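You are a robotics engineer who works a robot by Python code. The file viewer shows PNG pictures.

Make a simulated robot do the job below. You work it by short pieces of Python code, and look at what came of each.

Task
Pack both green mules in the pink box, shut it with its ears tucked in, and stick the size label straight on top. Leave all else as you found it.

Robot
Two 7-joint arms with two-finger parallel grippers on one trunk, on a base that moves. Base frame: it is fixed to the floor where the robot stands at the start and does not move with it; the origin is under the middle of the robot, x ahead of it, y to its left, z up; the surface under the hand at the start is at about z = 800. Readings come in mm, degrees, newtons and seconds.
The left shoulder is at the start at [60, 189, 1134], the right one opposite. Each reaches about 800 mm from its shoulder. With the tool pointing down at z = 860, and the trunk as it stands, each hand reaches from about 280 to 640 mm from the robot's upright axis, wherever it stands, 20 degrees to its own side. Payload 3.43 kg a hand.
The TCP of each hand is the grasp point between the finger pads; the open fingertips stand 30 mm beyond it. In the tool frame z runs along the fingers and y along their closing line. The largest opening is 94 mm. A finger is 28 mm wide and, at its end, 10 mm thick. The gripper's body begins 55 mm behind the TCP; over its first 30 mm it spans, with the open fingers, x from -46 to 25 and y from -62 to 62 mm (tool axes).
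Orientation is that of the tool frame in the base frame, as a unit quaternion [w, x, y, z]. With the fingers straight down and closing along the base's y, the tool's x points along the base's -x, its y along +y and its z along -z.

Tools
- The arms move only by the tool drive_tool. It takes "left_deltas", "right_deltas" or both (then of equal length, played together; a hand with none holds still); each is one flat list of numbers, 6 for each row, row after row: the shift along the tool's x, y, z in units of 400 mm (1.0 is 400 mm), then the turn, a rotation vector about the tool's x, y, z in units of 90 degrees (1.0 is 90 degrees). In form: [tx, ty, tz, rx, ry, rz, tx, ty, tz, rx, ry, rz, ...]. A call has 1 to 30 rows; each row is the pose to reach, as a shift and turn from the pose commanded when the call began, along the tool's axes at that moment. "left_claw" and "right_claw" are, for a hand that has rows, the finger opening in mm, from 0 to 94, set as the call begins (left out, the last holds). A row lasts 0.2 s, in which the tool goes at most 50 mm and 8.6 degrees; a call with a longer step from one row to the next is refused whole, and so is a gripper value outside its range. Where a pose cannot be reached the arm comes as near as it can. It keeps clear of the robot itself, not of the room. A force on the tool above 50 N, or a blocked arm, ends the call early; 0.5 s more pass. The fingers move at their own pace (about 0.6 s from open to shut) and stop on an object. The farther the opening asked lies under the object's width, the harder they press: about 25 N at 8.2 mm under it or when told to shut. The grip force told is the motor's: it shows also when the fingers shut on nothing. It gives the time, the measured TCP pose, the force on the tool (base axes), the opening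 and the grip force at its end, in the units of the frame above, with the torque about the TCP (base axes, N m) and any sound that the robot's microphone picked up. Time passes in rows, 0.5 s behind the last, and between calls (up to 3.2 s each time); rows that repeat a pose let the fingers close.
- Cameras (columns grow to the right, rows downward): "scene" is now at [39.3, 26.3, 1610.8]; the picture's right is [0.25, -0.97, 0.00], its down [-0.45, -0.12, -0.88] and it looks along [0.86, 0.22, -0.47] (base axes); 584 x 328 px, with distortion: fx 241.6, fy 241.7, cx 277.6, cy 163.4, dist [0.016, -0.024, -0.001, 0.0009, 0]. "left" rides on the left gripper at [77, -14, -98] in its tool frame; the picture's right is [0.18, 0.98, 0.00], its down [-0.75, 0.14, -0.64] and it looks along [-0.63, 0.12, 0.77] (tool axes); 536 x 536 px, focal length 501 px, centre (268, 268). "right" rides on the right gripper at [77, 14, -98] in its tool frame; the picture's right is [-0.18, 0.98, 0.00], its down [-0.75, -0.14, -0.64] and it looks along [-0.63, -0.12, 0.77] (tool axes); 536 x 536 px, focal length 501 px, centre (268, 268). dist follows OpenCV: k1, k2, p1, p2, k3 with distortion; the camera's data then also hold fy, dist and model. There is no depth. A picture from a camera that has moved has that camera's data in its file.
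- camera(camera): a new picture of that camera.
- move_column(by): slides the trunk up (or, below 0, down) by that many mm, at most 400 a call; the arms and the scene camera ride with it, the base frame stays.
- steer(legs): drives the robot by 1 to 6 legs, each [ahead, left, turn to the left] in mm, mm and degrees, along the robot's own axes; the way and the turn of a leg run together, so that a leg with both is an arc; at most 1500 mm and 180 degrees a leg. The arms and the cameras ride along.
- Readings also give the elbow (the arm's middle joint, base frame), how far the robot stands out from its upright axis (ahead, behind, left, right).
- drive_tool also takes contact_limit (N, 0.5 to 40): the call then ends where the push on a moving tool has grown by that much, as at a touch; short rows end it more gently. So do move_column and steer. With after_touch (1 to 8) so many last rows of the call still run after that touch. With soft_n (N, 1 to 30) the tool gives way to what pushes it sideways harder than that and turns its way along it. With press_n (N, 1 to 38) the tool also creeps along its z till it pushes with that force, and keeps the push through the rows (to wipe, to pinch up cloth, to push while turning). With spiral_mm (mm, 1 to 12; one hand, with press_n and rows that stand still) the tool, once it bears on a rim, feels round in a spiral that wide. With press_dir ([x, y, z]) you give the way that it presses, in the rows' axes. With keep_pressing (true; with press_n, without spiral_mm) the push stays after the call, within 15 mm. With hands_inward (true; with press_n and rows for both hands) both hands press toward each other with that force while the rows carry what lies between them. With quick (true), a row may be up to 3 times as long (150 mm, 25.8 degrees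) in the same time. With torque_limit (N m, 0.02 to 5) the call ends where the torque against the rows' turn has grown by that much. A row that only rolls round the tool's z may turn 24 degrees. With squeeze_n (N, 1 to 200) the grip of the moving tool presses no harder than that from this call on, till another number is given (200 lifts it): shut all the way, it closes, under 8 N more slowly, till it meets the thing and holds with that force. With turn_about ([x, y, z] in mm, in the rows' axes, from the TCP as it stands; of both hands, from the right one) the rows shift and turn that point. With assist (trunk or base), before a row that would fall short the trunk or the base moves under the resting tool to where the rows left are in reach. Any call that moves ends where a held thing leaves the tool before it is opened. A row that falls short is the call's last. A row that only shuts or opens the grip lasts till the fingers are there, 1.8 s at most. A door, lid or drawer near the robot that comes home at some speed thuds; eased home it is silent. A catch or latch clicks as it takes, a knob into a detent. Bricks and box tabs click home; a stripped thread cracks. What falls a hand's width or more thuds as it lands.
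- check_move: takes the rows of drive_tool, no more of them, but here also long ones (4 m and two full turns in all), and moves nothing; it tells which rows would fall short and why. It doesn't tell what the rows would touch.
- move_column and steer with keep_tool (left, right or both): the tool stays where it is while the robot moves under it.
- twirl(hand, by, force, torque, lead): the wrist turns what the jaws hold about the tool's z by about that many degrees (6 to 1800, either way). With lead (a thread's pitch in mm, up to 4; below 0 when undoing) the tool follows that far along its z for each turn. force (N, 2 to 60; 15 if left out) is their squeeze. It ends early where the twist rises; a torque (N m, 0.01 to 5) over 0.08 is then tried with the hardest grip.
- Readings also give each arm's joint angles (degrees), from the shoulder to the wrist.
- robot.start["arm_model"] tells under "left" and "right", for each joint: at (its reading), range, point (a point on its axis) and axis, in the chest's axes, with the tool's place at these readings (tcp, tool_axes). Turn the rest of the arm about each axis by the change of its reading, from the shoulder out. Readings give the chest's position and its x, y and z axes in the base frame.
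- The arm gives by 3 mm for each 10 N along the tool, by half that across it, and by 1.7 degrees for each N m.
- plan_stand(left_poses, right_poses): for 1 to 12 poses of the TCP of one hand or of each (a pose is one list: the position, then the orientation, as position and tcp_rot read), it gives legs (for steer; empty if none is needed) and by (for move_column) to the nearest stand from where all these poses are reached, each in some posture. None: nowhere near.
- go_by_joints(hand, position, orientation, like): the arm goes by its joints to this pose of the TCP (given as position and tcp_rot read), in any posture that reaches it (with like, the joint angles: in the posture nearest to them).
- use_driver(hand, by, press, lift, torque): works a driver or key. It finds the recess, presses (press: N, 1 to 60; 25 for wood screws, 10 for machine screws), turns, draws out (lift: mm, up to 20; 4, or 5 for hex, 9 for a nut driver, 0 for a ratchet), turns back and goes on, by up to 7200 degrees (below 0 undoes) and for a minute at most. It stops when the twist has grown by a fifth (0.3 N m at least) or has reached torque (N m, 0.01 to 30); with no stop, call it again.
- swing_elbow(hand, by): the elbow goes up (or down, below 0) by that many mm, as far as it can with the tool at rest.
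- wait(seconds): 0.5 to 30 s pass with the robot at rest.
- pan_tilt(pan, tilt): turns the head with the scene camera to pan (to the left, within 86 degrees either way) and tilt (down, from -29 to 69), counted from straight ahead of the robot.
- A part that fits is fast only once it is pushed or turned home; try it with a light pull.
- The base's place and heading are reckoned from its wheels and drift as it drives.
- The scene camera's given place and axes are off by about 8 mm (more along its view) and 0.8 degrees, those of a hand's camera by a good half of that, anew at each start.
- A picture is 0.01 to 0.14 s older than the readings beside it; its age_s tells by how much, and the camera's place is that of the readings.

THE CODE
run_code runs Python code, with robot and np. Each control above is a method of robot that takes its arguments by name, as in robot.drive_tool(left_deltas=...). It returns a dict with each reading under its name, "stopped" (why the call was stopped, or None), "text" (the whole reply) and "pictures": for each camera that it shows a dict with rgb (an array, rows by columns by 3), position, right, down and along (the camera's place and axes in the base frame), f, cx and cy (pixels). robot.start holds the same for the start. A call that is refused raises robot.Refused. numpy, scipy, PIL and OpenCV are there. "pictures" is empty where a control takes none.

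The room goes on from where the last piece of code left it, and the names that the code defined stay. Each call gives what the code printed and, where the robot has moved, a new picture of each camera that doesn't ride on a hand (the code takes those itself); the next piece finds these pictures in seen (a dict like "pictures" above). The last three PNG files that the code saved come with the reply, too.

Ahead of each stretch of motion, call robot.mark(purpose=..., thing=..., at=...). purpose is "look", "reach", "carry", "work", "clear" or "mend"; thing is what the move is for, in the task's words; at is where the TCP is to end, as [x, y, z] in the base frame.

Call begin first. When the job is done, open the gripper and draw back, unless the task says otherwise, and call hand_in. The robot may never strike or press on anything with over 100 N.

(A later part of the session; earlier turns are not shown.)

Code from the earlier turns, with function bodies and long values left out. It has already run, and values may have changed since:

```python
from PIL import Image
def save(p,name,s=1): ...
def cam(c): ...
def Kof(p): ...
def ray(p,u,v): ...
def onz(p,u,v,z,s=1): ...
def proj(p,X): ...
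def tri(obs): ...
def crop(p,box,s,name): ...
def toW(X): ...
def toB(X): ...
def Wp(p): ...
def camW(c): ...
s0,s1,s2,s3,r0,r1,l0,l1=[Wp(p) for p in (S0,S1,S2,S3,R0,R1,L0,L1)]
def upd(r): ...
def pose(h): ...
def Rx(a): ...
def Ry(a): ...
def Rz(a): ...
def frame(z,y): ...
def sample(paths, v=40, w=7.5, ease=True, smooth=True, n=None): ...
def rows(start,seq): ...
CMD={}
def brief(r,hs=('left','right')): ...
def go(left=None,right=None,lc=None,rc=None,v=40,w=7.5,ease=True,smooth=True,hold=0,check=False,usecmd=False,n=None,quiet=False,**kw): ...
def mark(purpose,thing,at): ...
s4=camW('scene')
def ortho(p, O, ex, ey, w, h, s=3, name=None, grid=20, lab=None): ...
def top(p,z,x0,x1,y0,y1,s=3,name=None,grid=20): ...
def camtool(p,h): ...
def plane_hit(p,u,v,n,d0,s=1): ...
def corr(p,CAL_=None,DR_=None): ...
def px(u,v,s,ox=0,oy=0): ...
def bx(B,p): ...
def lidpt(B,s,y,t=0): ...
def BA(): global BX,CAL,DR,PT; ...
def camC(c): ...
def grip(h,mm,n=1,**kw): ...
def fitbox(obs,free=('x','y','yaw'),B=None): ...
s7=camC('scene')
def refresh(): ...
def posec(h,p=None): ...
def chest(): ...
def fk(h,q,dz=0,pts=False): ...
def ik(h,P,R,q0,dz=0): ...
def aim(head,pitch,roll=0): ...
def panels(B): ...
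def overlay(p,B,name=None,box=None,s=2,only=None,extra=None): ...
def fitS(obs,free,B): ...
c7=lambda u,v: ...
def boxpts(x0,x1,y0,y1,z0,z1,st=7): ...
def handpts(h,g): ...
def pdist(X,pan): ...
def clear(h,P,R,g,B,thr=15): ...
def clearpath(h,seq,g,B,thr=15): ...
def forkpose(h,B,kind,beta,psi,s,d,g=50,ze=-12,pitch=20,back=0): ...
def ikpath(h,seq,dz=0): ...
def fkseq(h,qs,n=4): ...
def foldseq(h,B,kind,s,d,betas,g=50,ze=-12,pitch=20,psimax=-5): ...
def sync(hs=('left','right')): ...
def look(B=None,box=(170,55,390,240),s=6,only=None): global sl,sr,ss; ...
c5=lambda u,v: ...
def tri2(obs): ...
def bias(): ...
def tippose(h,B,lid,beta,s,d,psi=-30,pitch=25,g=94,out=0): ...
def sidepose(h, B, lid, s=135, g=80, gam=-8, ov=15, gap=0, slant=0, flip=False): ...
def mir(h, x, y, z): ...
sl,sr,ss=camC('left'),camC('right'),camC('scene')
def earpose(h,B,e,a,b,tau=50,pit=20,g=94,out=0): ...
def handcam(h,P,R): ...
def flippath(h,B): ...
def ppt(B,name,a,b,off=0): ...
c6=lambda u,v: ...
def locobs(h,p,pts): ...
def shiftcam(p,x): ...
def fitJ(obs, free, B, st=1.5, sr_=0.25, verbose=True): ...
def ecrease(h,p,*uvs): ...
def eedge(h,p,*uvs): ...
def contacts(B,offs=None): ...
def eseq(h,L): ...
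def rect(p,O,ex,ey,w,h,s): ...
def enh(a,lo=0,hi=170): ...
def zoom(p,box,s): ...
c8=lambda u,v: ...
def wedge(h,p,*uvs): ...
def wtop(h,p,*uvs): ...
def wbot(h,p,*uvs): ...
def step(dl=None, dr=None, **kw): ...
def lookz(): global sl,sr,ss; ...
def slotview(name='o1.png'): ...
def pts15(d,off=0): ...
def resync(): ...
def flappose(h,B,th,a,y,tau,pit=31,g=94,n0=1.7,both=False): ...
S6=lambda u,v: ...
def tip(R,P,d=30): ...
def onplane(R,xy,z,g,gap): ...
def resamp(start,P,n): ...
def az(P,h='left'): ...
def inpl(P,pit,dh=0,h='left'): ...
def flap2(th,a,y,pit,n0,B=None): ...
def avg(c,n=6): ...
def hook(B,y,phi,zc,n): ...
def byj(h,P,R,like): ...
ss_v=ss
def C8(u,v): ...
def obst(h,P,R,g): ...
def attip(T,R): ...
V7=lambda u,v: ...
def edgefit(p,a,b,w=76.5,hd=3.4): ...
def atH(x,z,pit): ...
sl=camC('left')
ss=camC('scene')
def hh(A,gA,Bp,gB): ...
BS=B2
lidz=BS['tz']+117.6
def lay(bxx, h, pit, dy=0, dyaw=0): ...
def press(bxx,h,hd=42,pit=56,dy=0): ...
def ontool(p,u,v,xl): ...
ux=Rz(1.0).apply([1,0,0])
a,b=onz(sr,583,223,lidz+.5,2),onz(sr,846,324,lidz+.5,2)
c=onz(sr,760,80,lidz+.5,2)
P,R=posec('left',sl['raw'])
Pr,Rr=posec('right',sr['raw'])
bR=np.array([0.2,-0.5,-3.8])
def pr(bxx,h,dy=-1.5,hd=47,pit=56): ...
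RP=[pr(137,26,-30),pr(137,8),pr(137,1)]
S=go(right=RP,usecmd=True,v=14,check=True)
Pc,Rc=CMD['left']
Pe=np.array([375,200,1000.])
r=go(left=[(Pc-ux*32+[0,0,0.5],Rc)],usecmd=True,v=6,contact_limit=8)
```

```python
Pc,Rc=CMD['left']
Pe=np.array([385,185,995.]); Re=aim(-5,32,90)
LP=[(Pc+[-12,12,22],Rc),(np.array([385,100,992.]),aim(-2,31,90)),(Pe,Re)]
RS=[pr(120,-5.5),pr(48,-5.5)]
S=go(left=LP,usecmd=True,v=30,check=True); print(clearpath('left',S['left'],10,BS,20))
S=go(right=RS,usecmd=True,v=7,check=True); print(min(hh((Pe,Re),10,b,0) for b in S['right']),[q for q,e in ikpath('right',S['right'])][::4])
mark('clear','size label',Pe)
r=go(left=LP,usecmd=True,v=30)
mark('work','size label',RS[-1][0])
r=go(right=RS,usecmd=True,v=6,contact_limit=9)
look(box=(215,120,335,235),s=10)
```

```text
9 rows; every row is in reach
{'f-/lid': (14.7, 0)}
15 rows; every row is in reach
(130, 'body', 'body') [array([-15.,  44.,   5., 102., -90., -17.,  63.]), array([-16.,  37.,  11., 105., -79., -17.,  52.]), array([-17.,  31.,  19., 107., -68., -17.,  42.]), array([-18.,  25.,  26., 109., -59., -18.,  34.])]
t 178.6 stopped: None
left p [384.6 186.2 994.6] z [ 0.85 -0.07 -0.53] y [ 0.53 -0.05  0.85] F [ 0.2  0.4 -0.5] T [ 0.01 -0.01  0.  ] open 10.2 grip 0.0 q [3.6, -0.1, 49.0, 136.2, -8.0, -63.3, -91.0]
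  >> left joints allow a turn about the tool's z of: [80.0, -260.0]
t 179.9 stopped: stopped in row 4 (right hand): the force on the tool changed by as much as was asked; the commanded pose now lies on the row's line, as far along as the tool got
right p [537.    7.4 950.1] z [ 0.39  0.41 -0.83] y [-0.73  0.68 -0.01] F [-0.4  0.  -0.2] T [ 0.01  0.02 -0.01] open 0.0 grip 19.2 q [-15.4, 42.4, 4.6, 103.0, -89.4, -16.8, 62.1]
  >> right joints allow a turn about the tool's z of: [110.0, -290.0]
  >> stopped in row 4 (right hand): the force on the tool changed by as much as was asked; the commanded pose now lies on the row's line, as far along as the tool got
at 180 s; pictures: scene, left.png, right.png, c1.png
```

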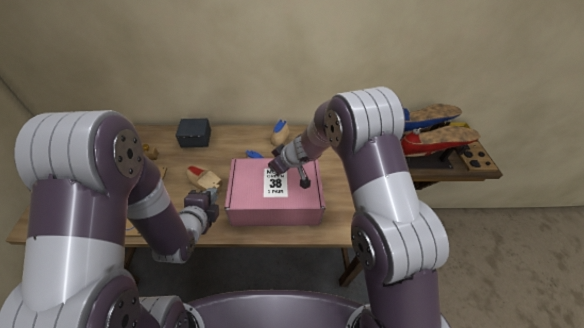

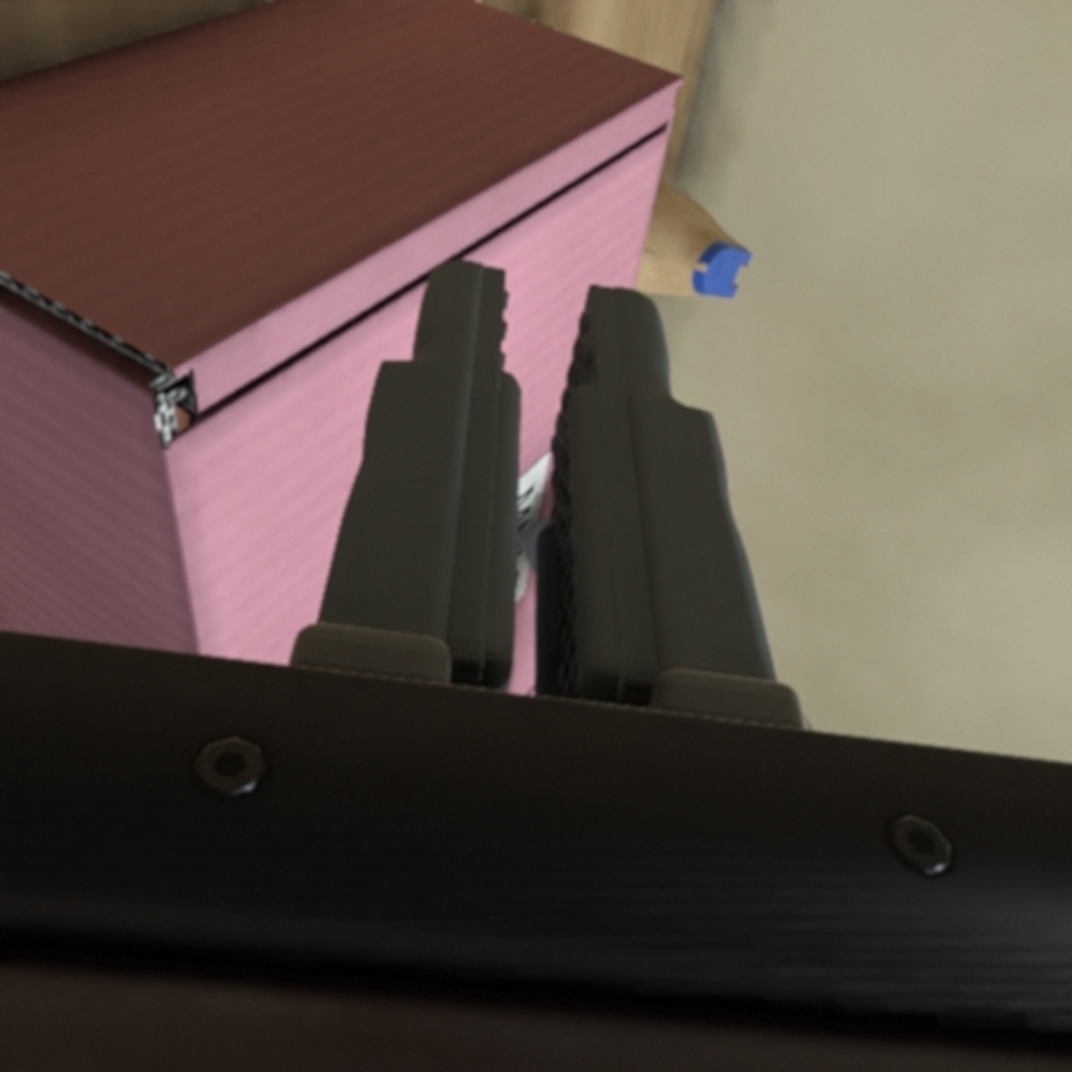

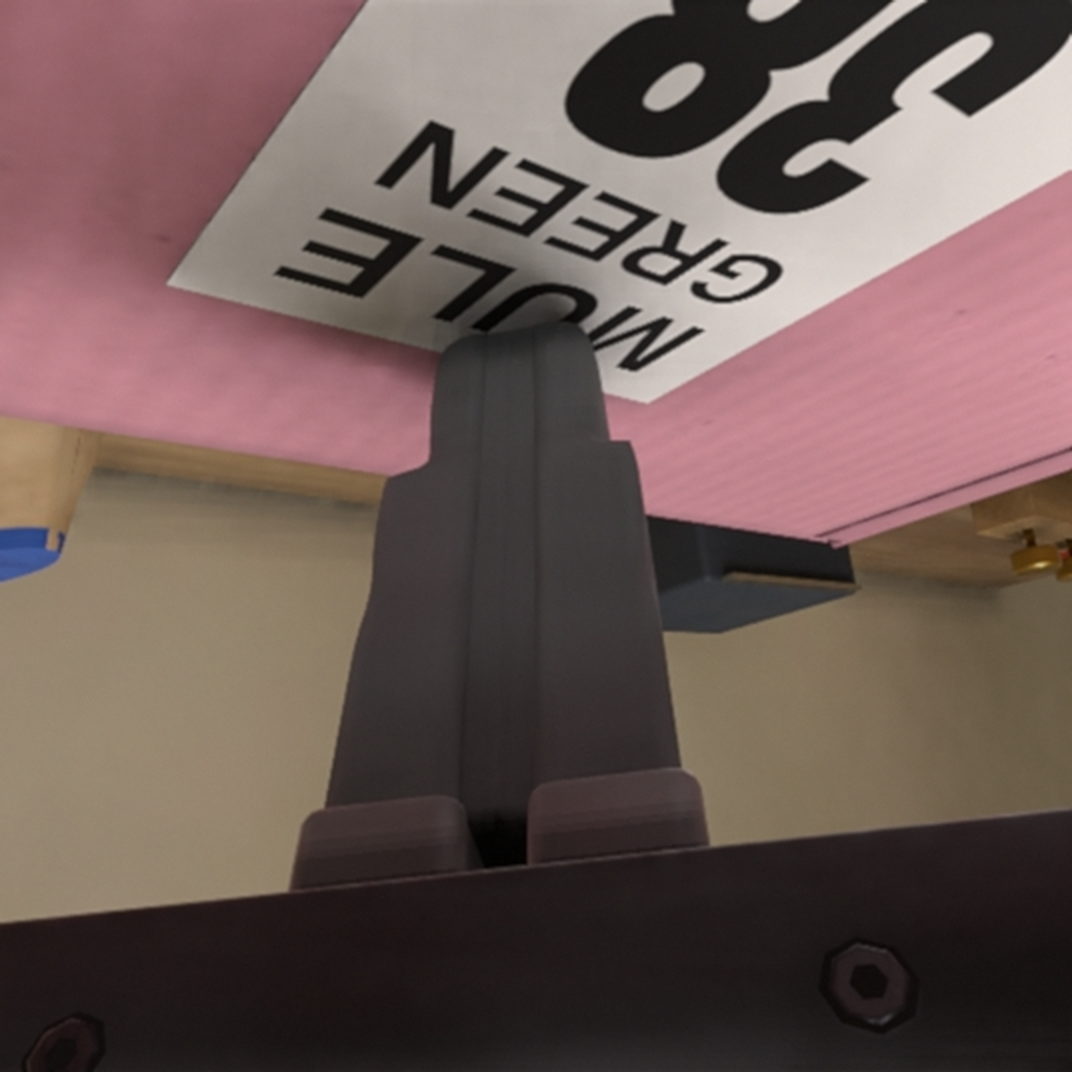

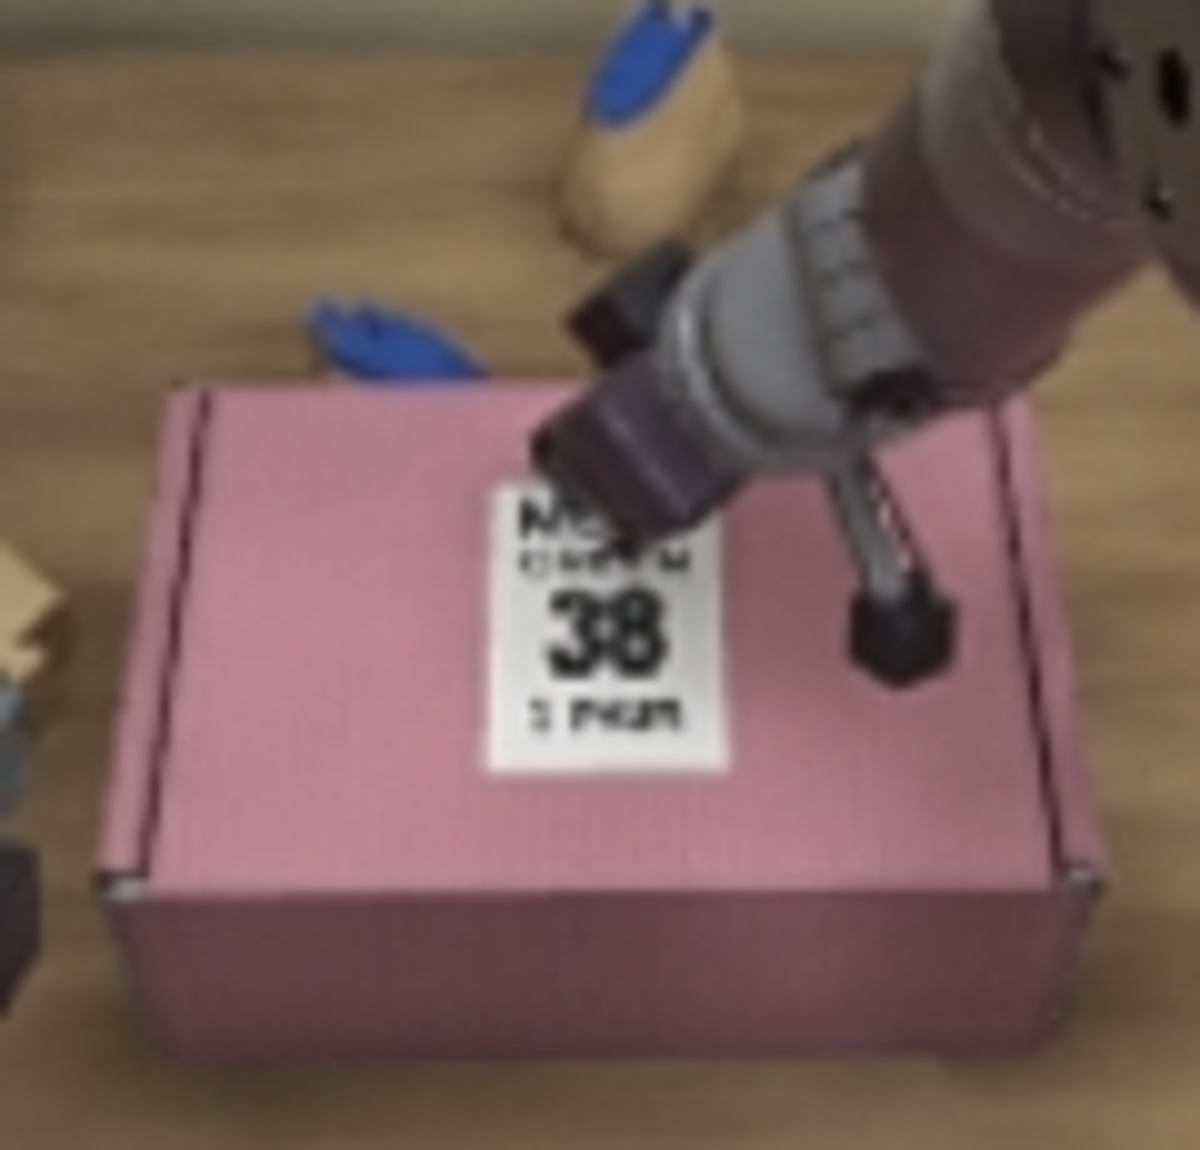

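```python
sync(('right',)); Pc,Rc=CMD['right']; print(Pc)
tipc=Pc+Rc.apply([14,0,30]); print(tipc)
def dab(x,h): return (Pc+ux*(x-tipc[0])+[0,0,h],Rc)
for x in (497,458):
    x0=(CMD['right'][0]+Rc.apply([14,0,30]))[0]
    mark('work','size label',dab(x,0)[0])
    r=go(right=[dab(x0-1,7),dab((x0+x)/2,11),dab(x,6),dab(x,0),dab(x,-9)],usecmd=True,v=7,hold=2)
    if r['stopped']: break
look(box=(215,120,335,235),s=10)
```

```text
[536.38   7.84 951.71]
[540.07  11.54 919.02]
t 182.5 stopped: None
right p [493.1   5.3 950.2] z [ 0.39  0.41 -0.82] y [-0.73  0.68 -0.01] F [-3.6  0.6 20.3] T [0.05 0.02 0.01] open 0.0 grip 19.8 q [-16.8, 32.0, 17.3, 106.4, -68.1, -17.7, 41.3]
  >> right joints allow a turn about the tool's z of: [140.0, -280.0]
t 185.4 stopped: None
right p [454.6   4.6 950.2] z [ 0.4   0.41 -0.82] y [-0.73  0.68 -0.01] F [-0.5 -0.3 20.3] T [ 0.11 -0.04 -0.01] open 0.0 grip 19.4 q [-18.7, 22.7, 27.5, 109.4, -54.3, -19.0, 28.6]
  >> right joints allow a turn about the tool's z of: [150.0, -280.0]
at 185 s; pictures: scene, left.png, right.png, c1.png
```

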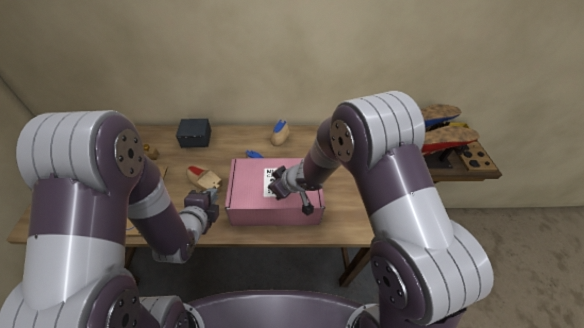

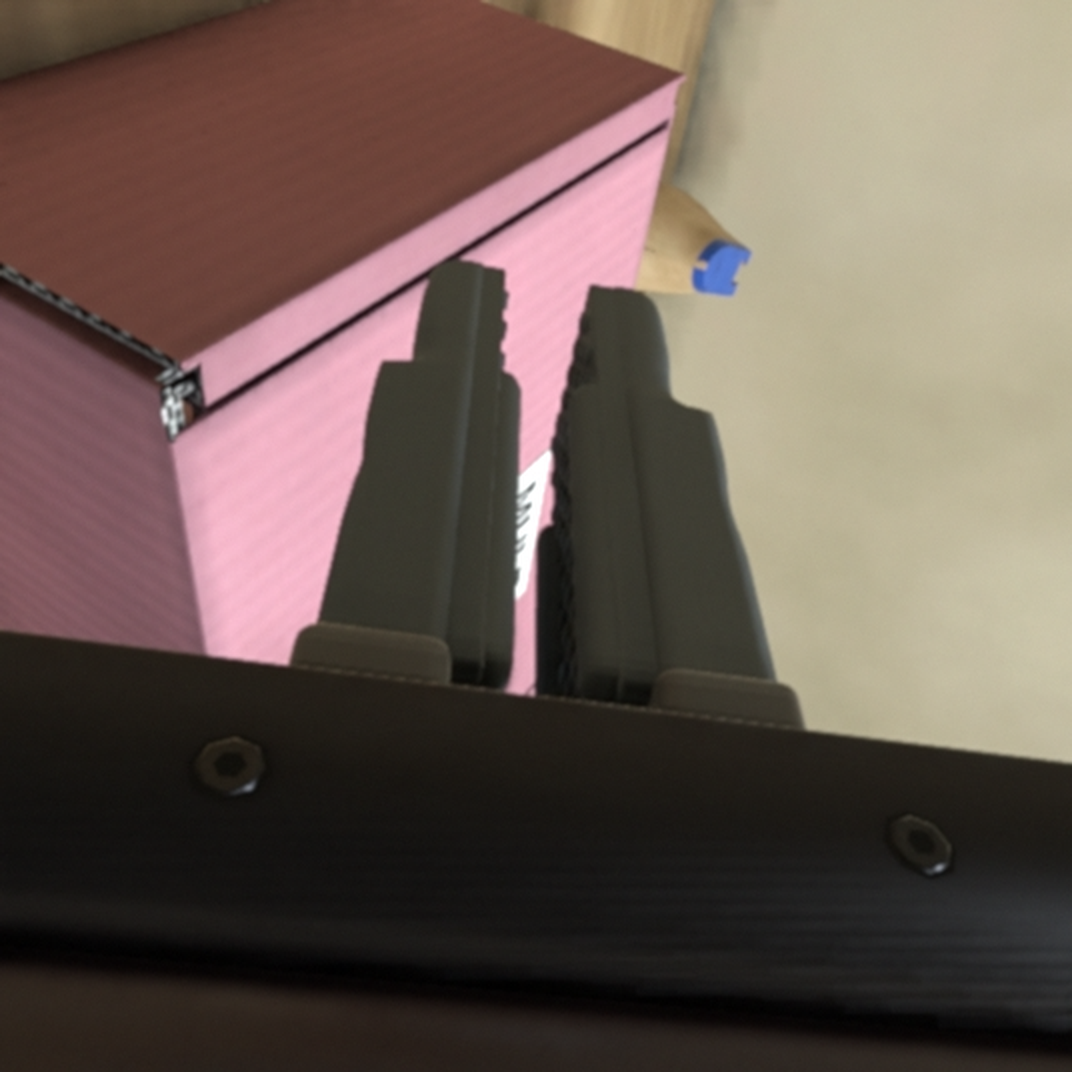

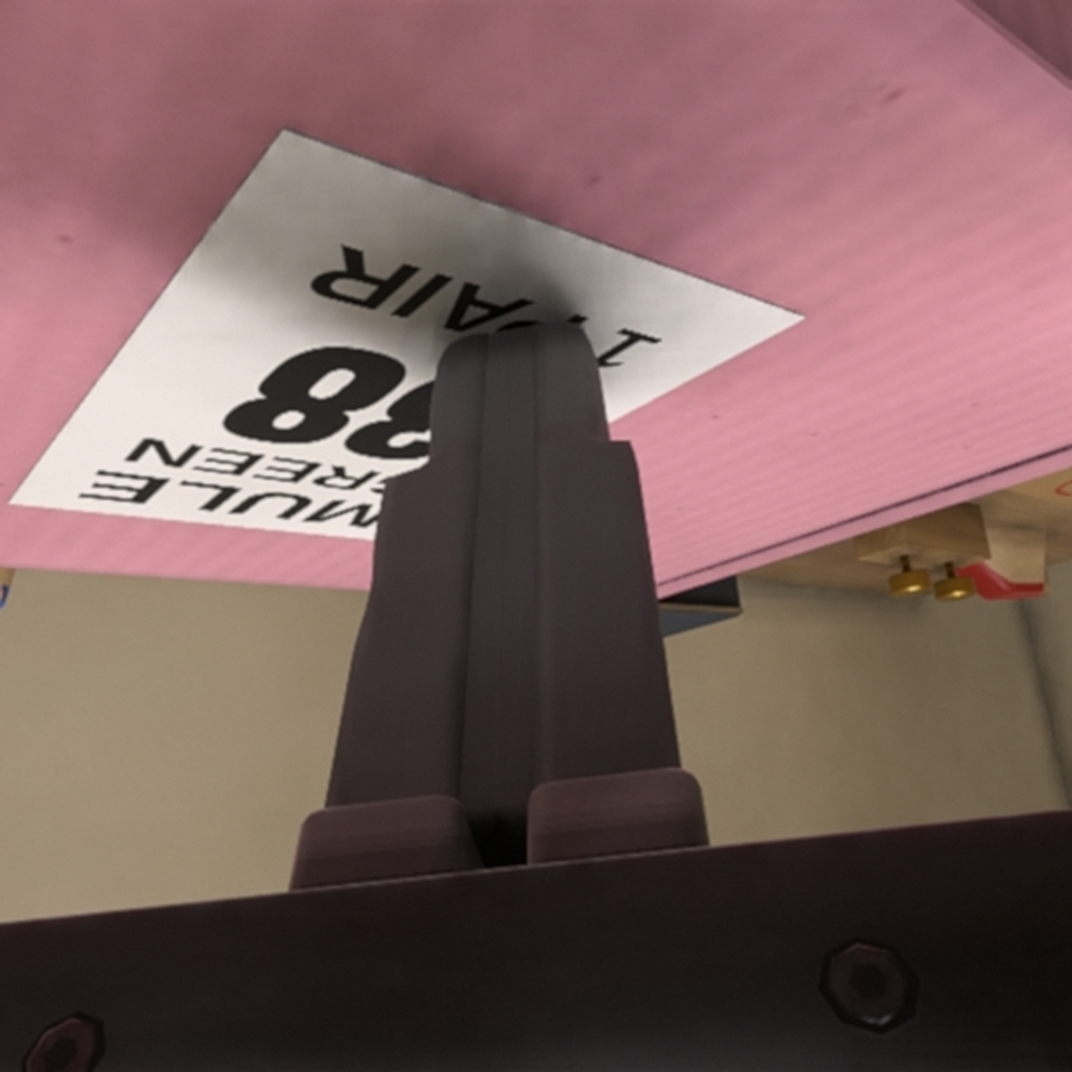

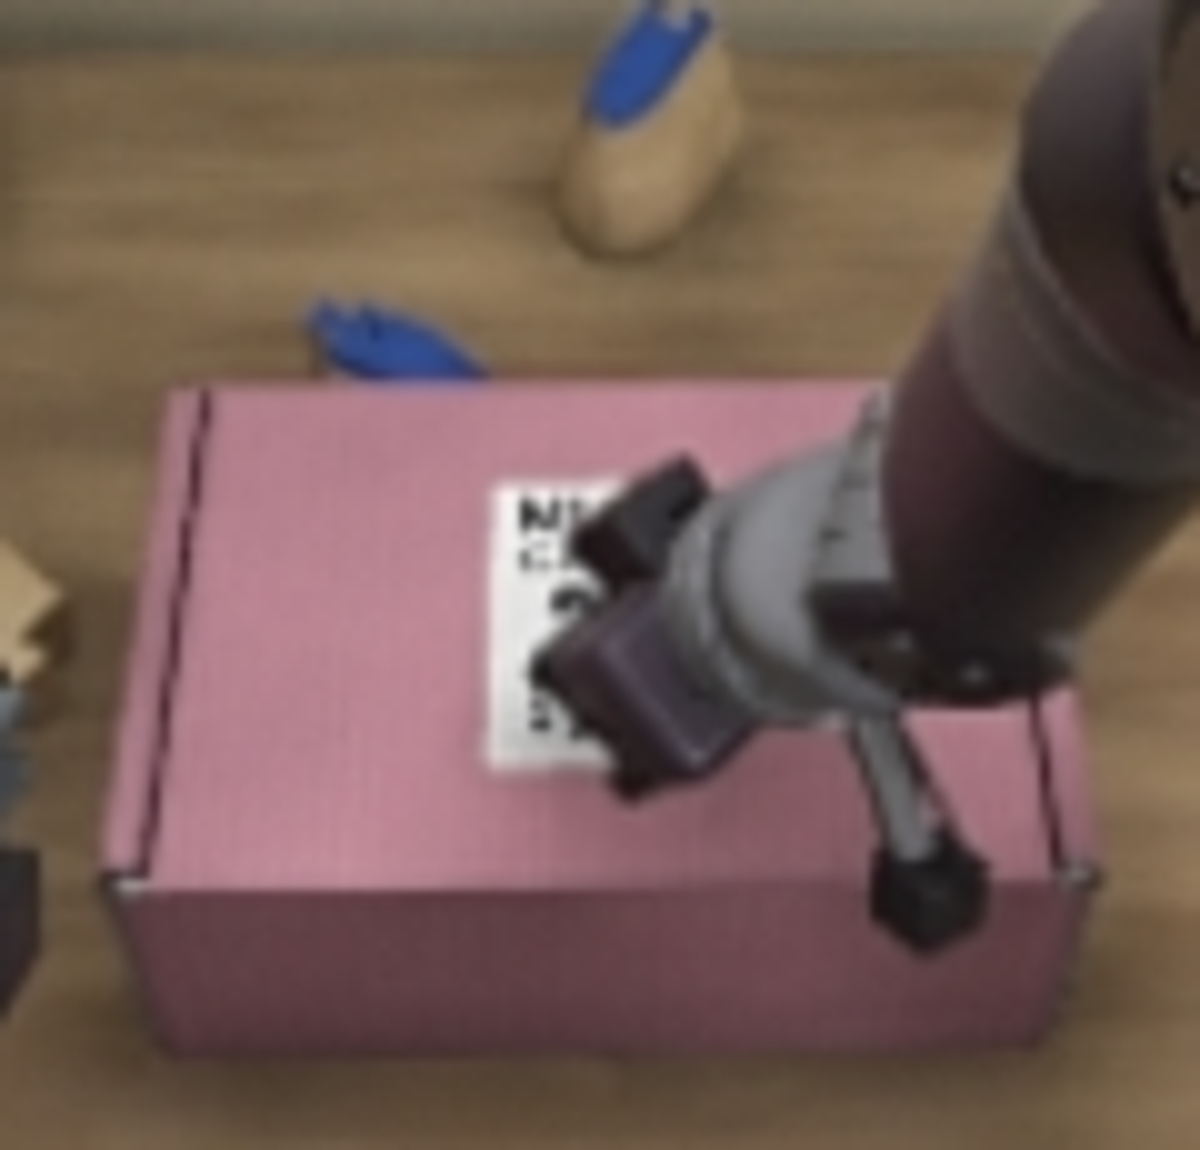

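```python
Pf=np.array([375,-190,1020.]); Rf=aim(38,58)
mark('clear','size label',Pf)
Pc,Rc=CMD['right']; Pl,Rl=CMD['left']
r=go(right=[(Pc+[0,0,30],Rc)],usecmd=True,v=12,quiet=True)
LP=[(Pl+[-4,6,8],Rl),(Pl+[-12,22,25],Rl)]; RP=[(Pc+[-20,-50,65],Rc),(Pf,Rf)]
S=go(left=LP,right=RP,usecmd=True,v=30,check=True)
r=go(left=LP,right=RP,lc=94,rc=94,usecmd=True,v=30)
look(box=(215,120,335,235),s=10)
```

```text
9 rows; every row is in reach
t 190.3 stopped: None
left p [ 374.3  206.6 1019. ] z [ 0.84 -0.07 -0.53] y [ 0.53 -0.05  0.85] F [0.3 0.3 0.6] T [ 0.02 -0.04 -0.03] open 94.0 grip 0.0 q [12.6, -5.5, 44.0, 141.9, -17.4, -58.4, -90.2]
right p [ 373.8 -193.3 1016.4] z [ 0.42  0.33 -0.85] y [-0.62  0.79 -0.  ] F [-0.6 -1.   0.1] T [ 0.02  0.   -0.03] open 94.1 grip 0.1 q [17.9, 8.6, 11.8, 138.8, -92.6, -26.2, 41.3]
  >> left joints allow a turn about the tool's z of: [80.0, -260.0]
  >> right joints allow a turn about the tool's z of: [130.0, -230.0]
at 190 s; pictures: scene, left.png, right.png, c1.png
```

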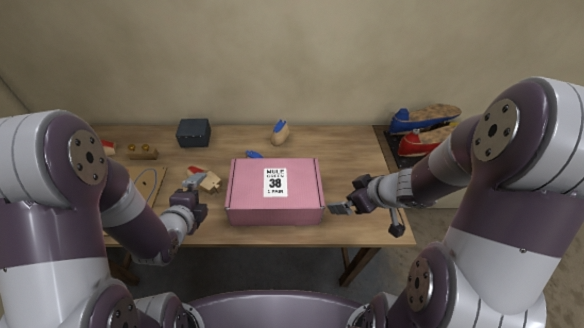

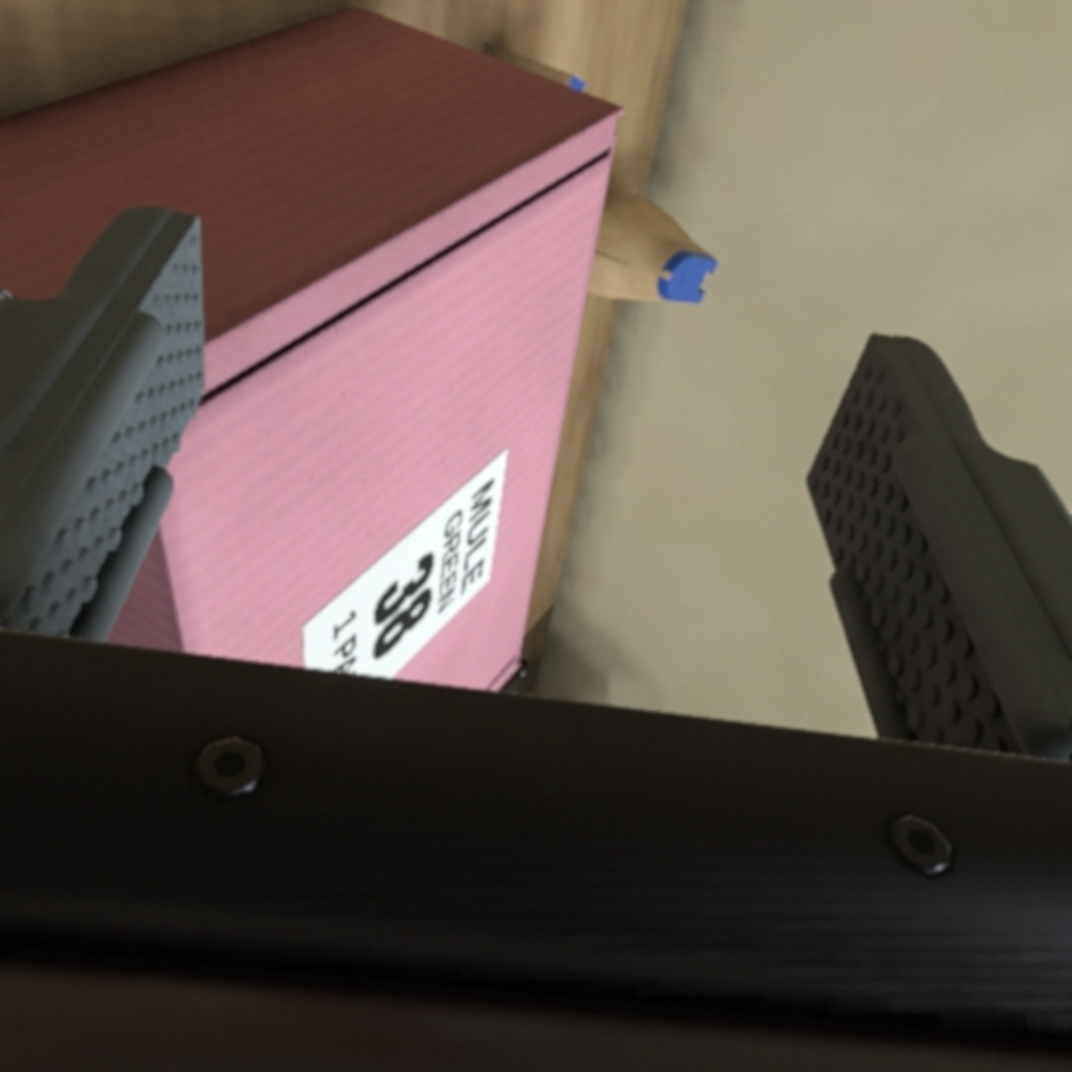

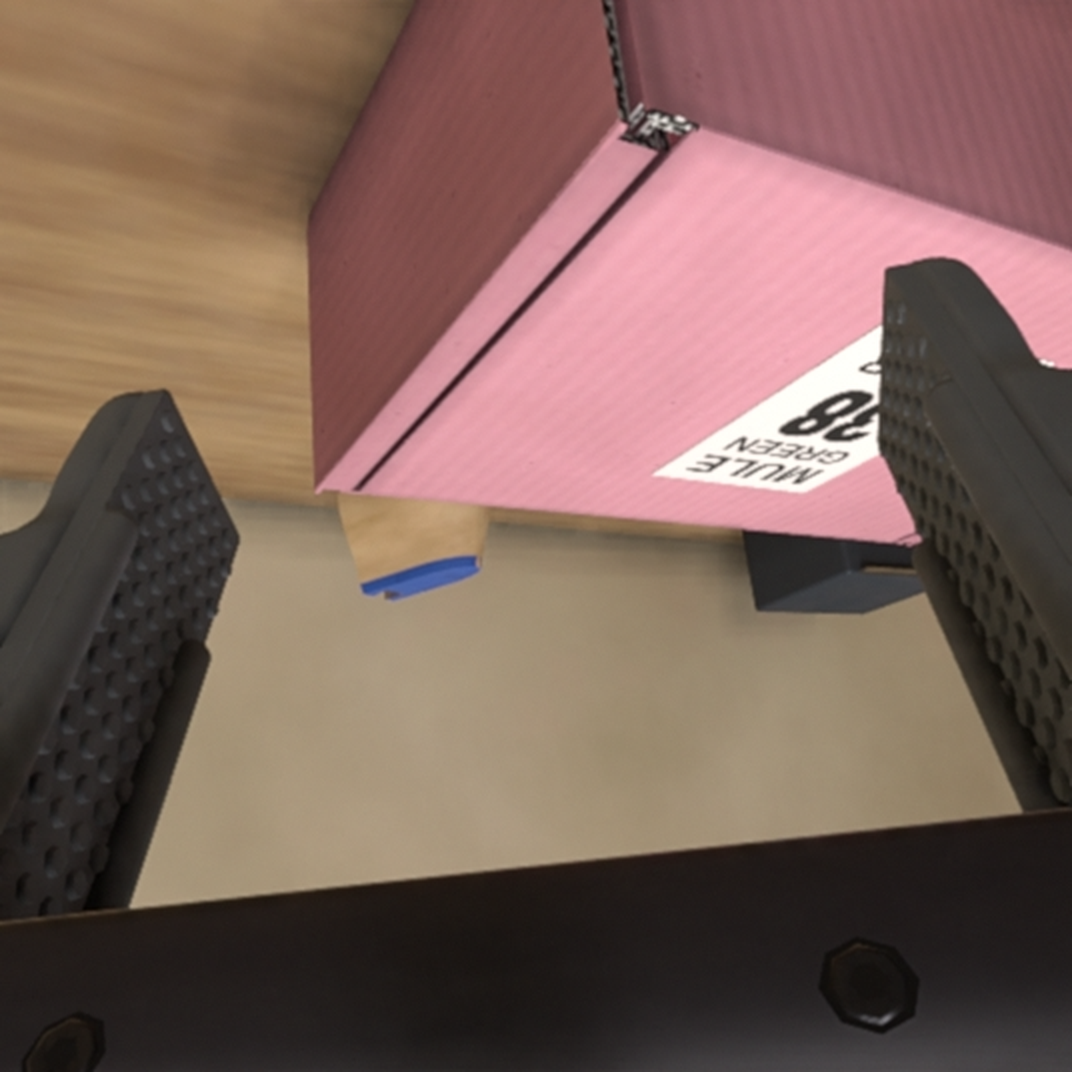

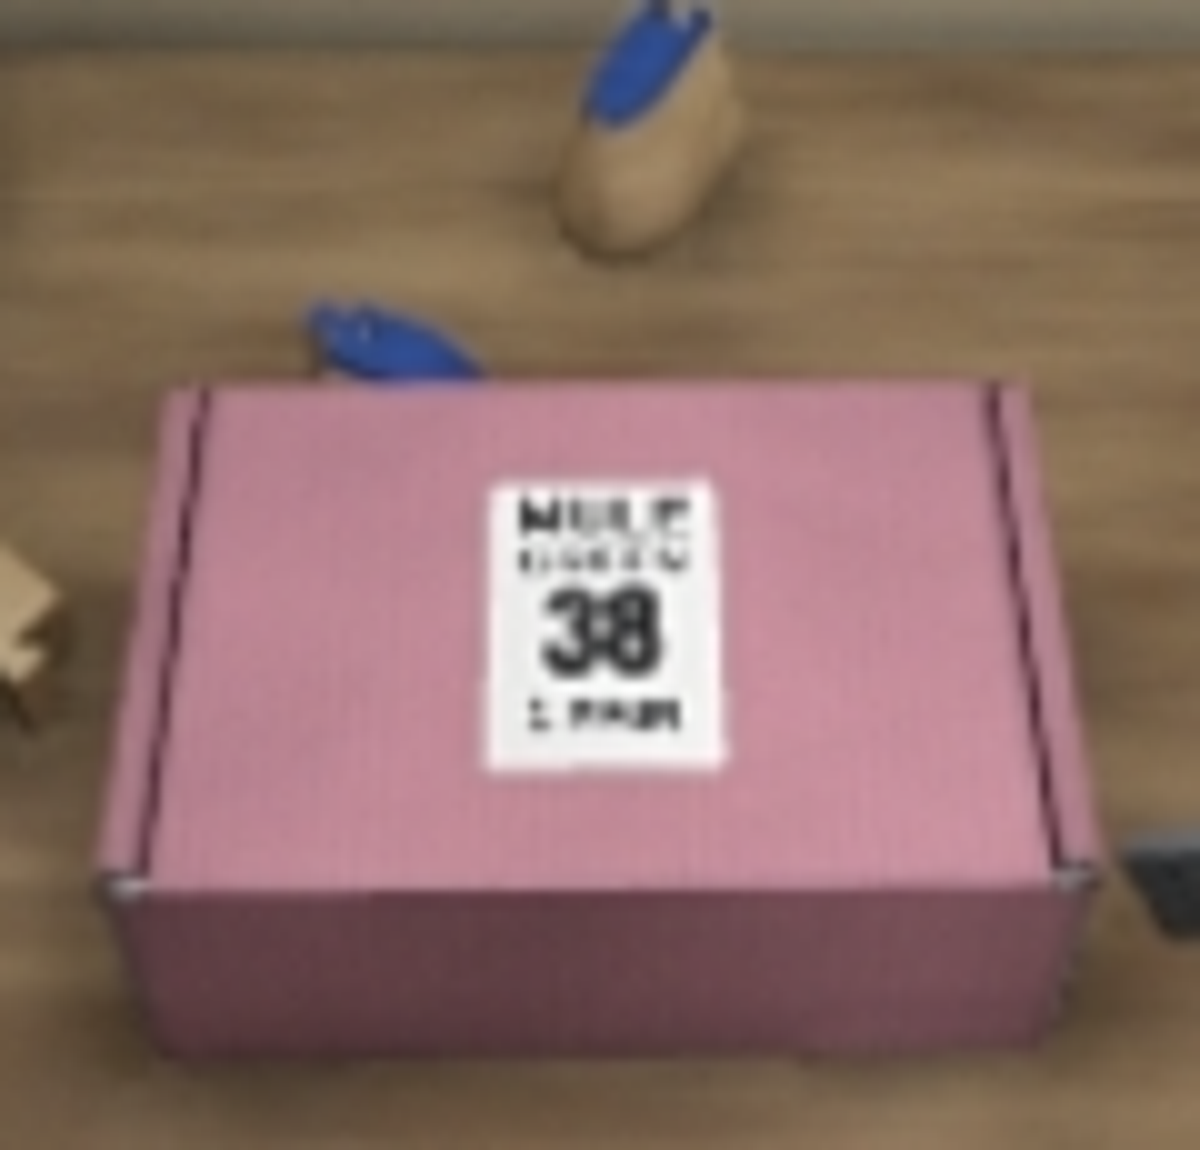

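```python
ang=lambda a,b: round(float(np.degrees(np.arctan2(b[1]-a[1],b[0]-a[0]))),1)
z=lidz+.3
a,b=onz(sl,303,627,z,2),onz(sl,508,450,z,2); c,d=onz(sl,203,399,z,2),onz(sl,608,152,z,2)
print('left cam: label edge',ang(a,b),'lid edge',ang(c,d),a.round(0),b.round(0))
a,b=onz(sr,880,326,z,2),onz(sr,654,475,z,2); c,d=onz(sr,660,158,z,2),onz(sr,357,488,z,2)
print('right cam: label edge',ang(a,b),'lid edge',ang(c,d))
print('far left corner height',tri([(sl,508,450,2),(sr,806,493,2)]))
ims=[]
for p in (s4,s7,ss):
    ims.append(np.array(Image.fromarray(p['rgb']).crop((0,85,520,255)).resize((1560,510),Image.BICUBIC)))
Image.fromarray(np.vstack(ims)).save('o1.png')
Image.fromarray(np.vstack([np.array(Image.fromarray(p['rgb']).resize((1460,820),Image.BICUBIC)) for p in (s0,ss_v)])).save('o2.png')
```

```text
left cam: label edge 0.5 lid edge 1.4 [441.  44. 918.] [556.  45. 918.]
right cam: label edge 1.2 lid edge 0.6
far left corner height (array([552.5,  47.4, 918.4]), [1.5, 1.5])
at 190 s; pictures: o1.png, o2.png
```

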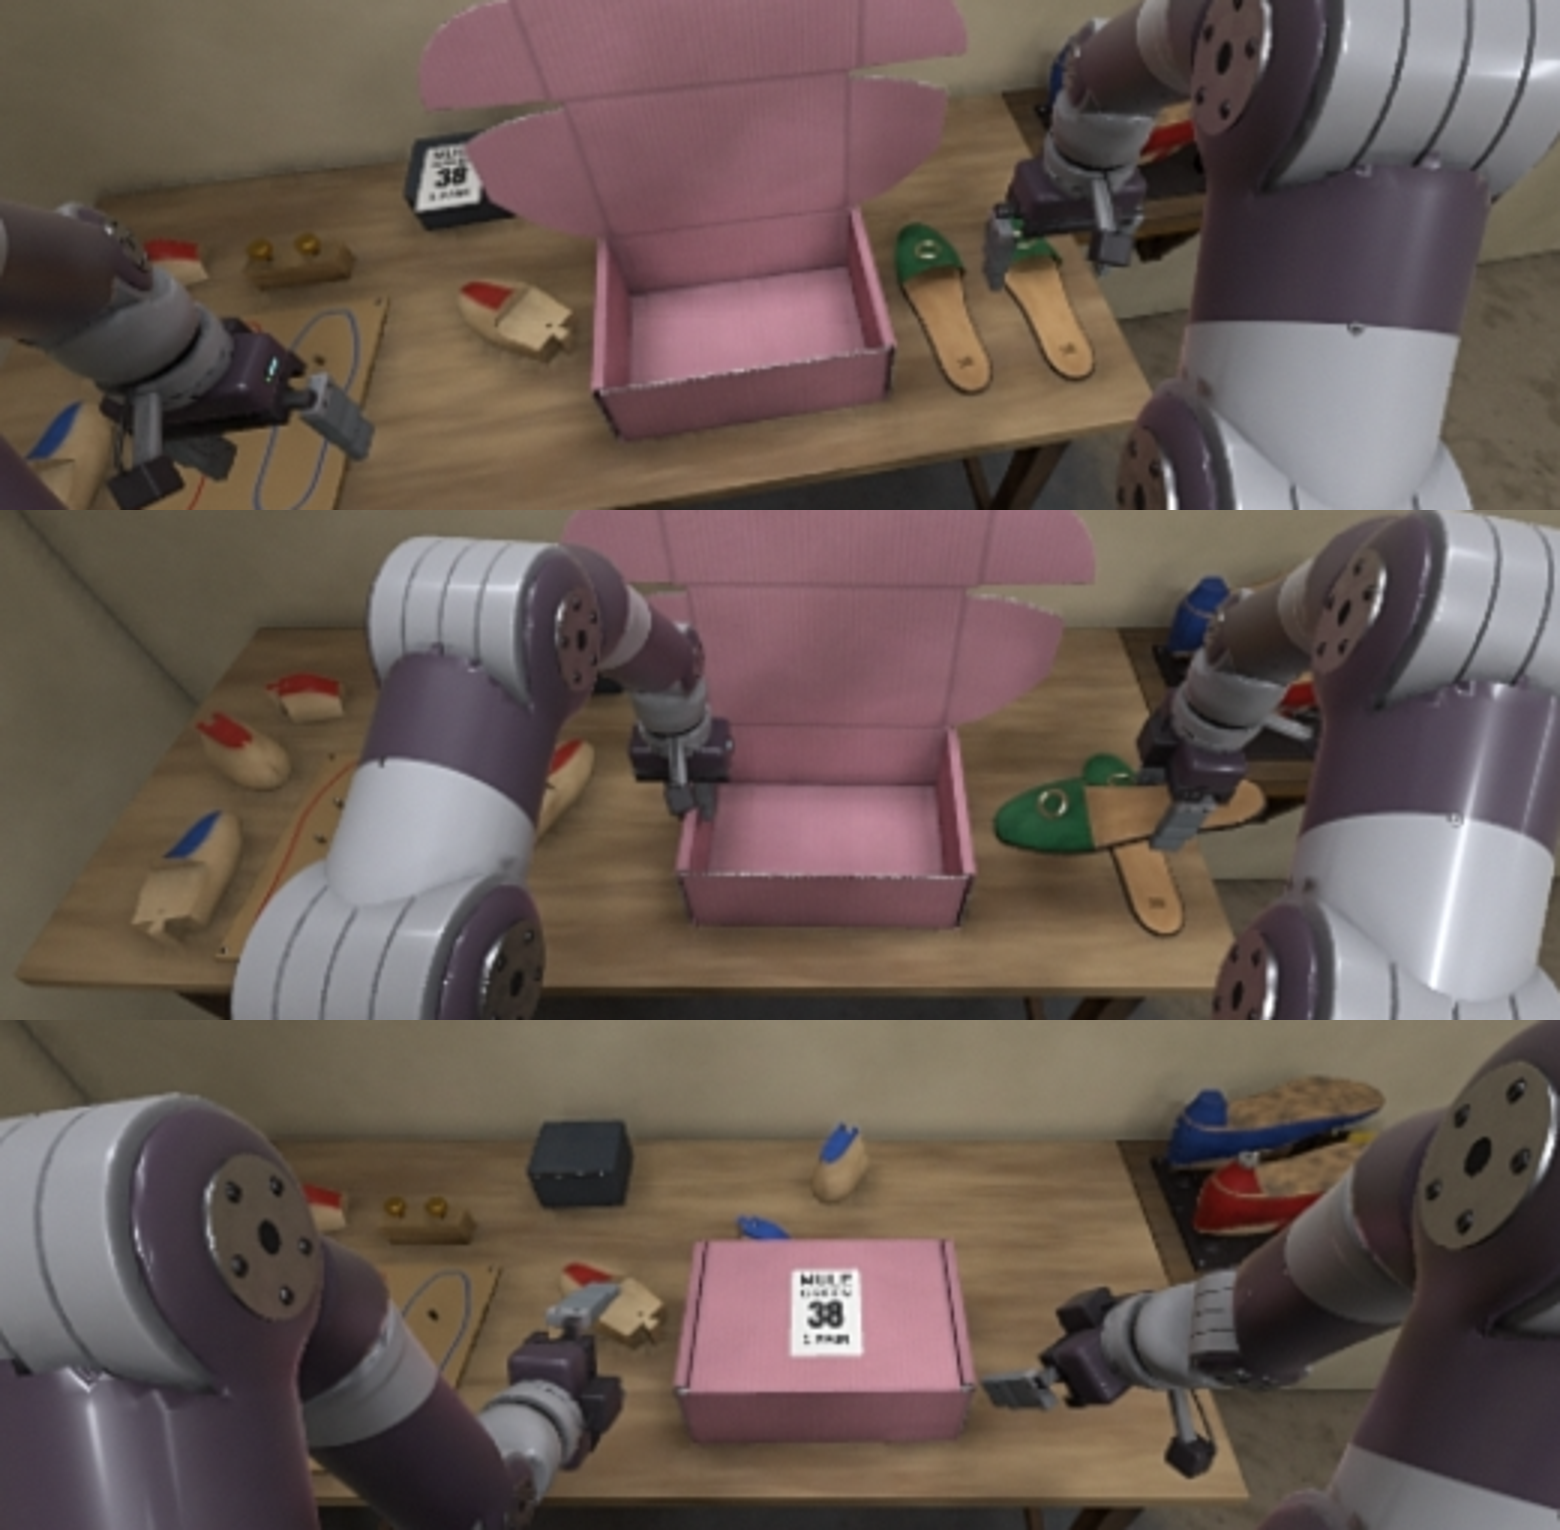

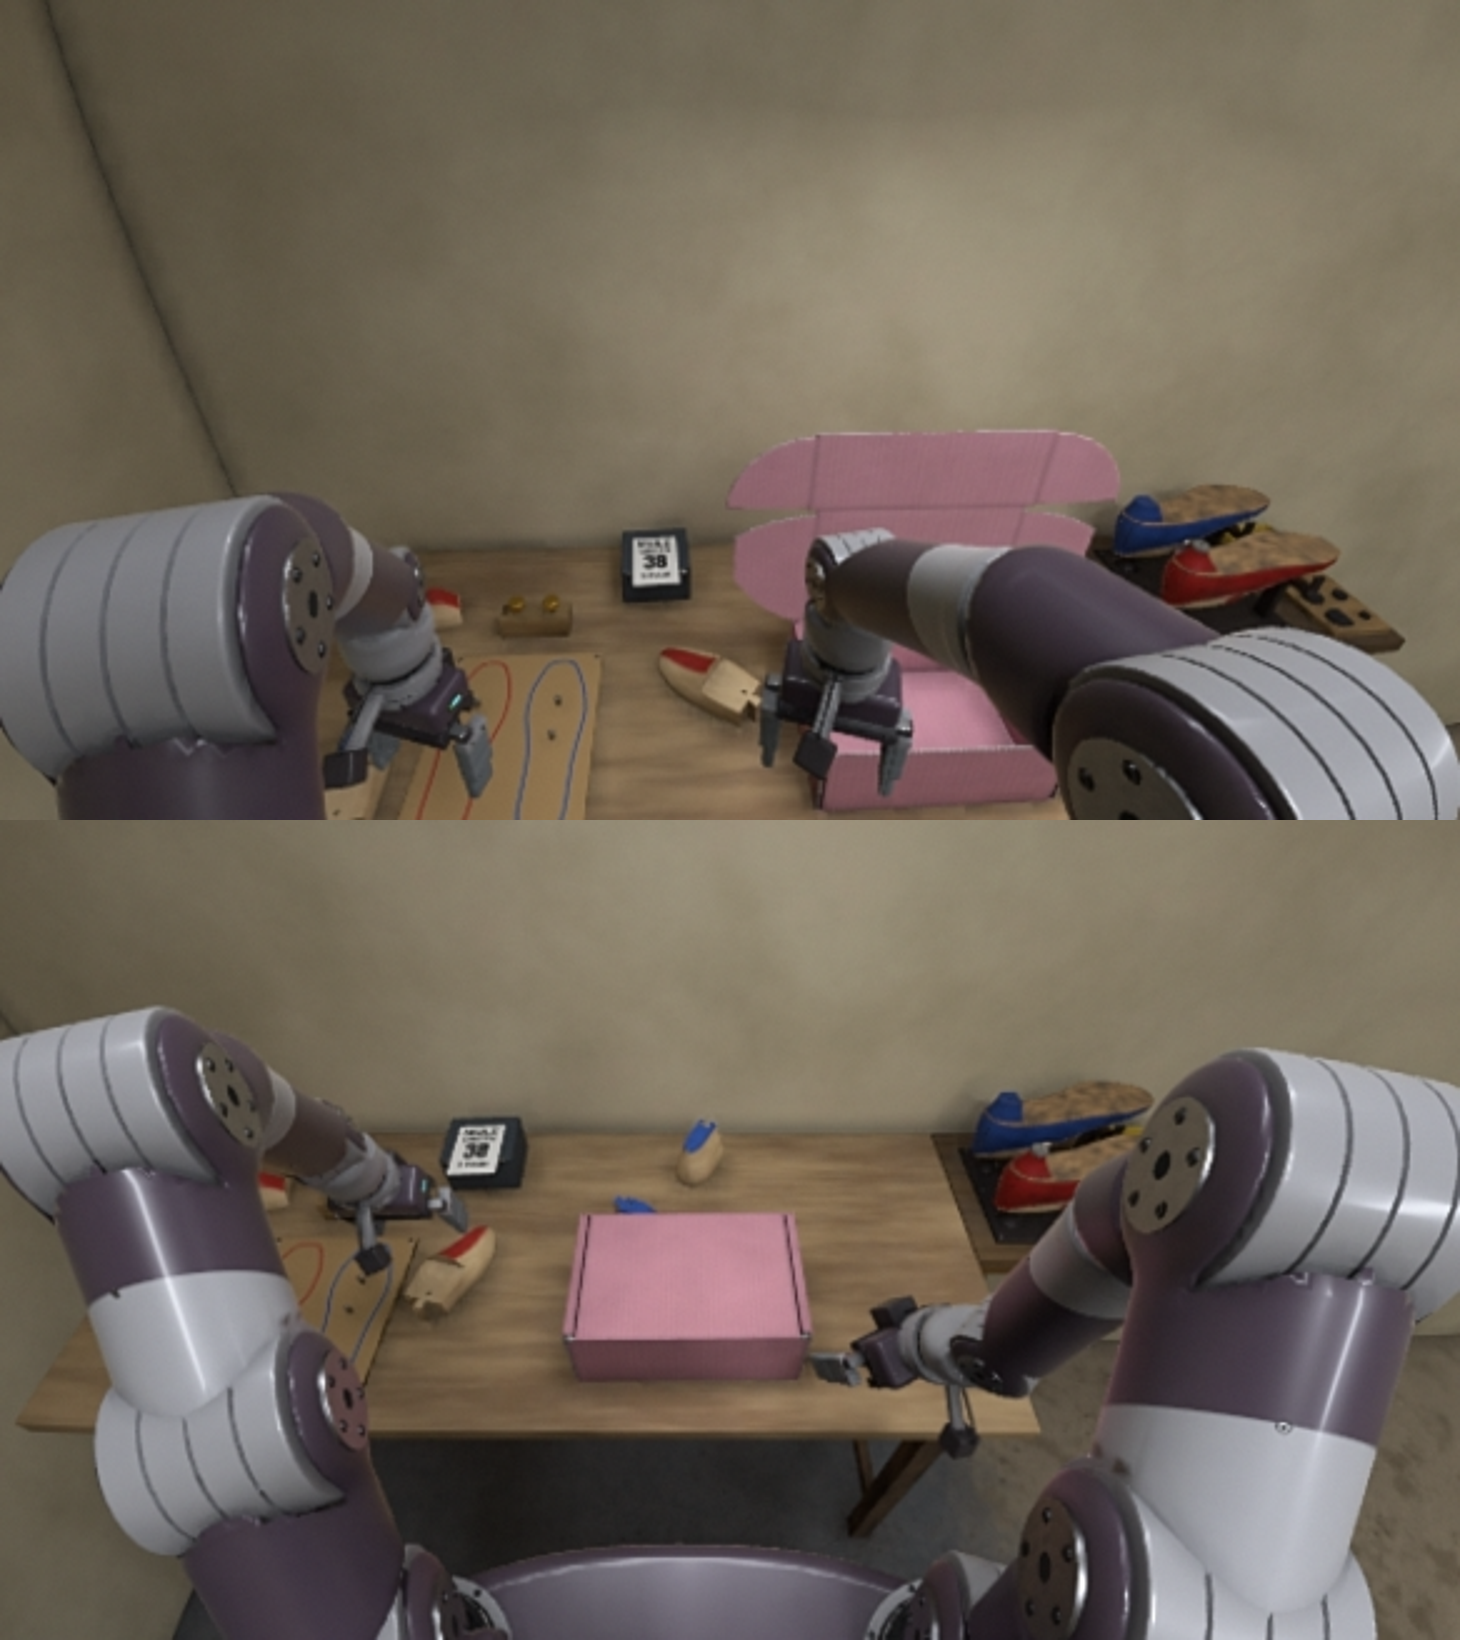

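Request:
hand_in()

```text
Handed in.
```

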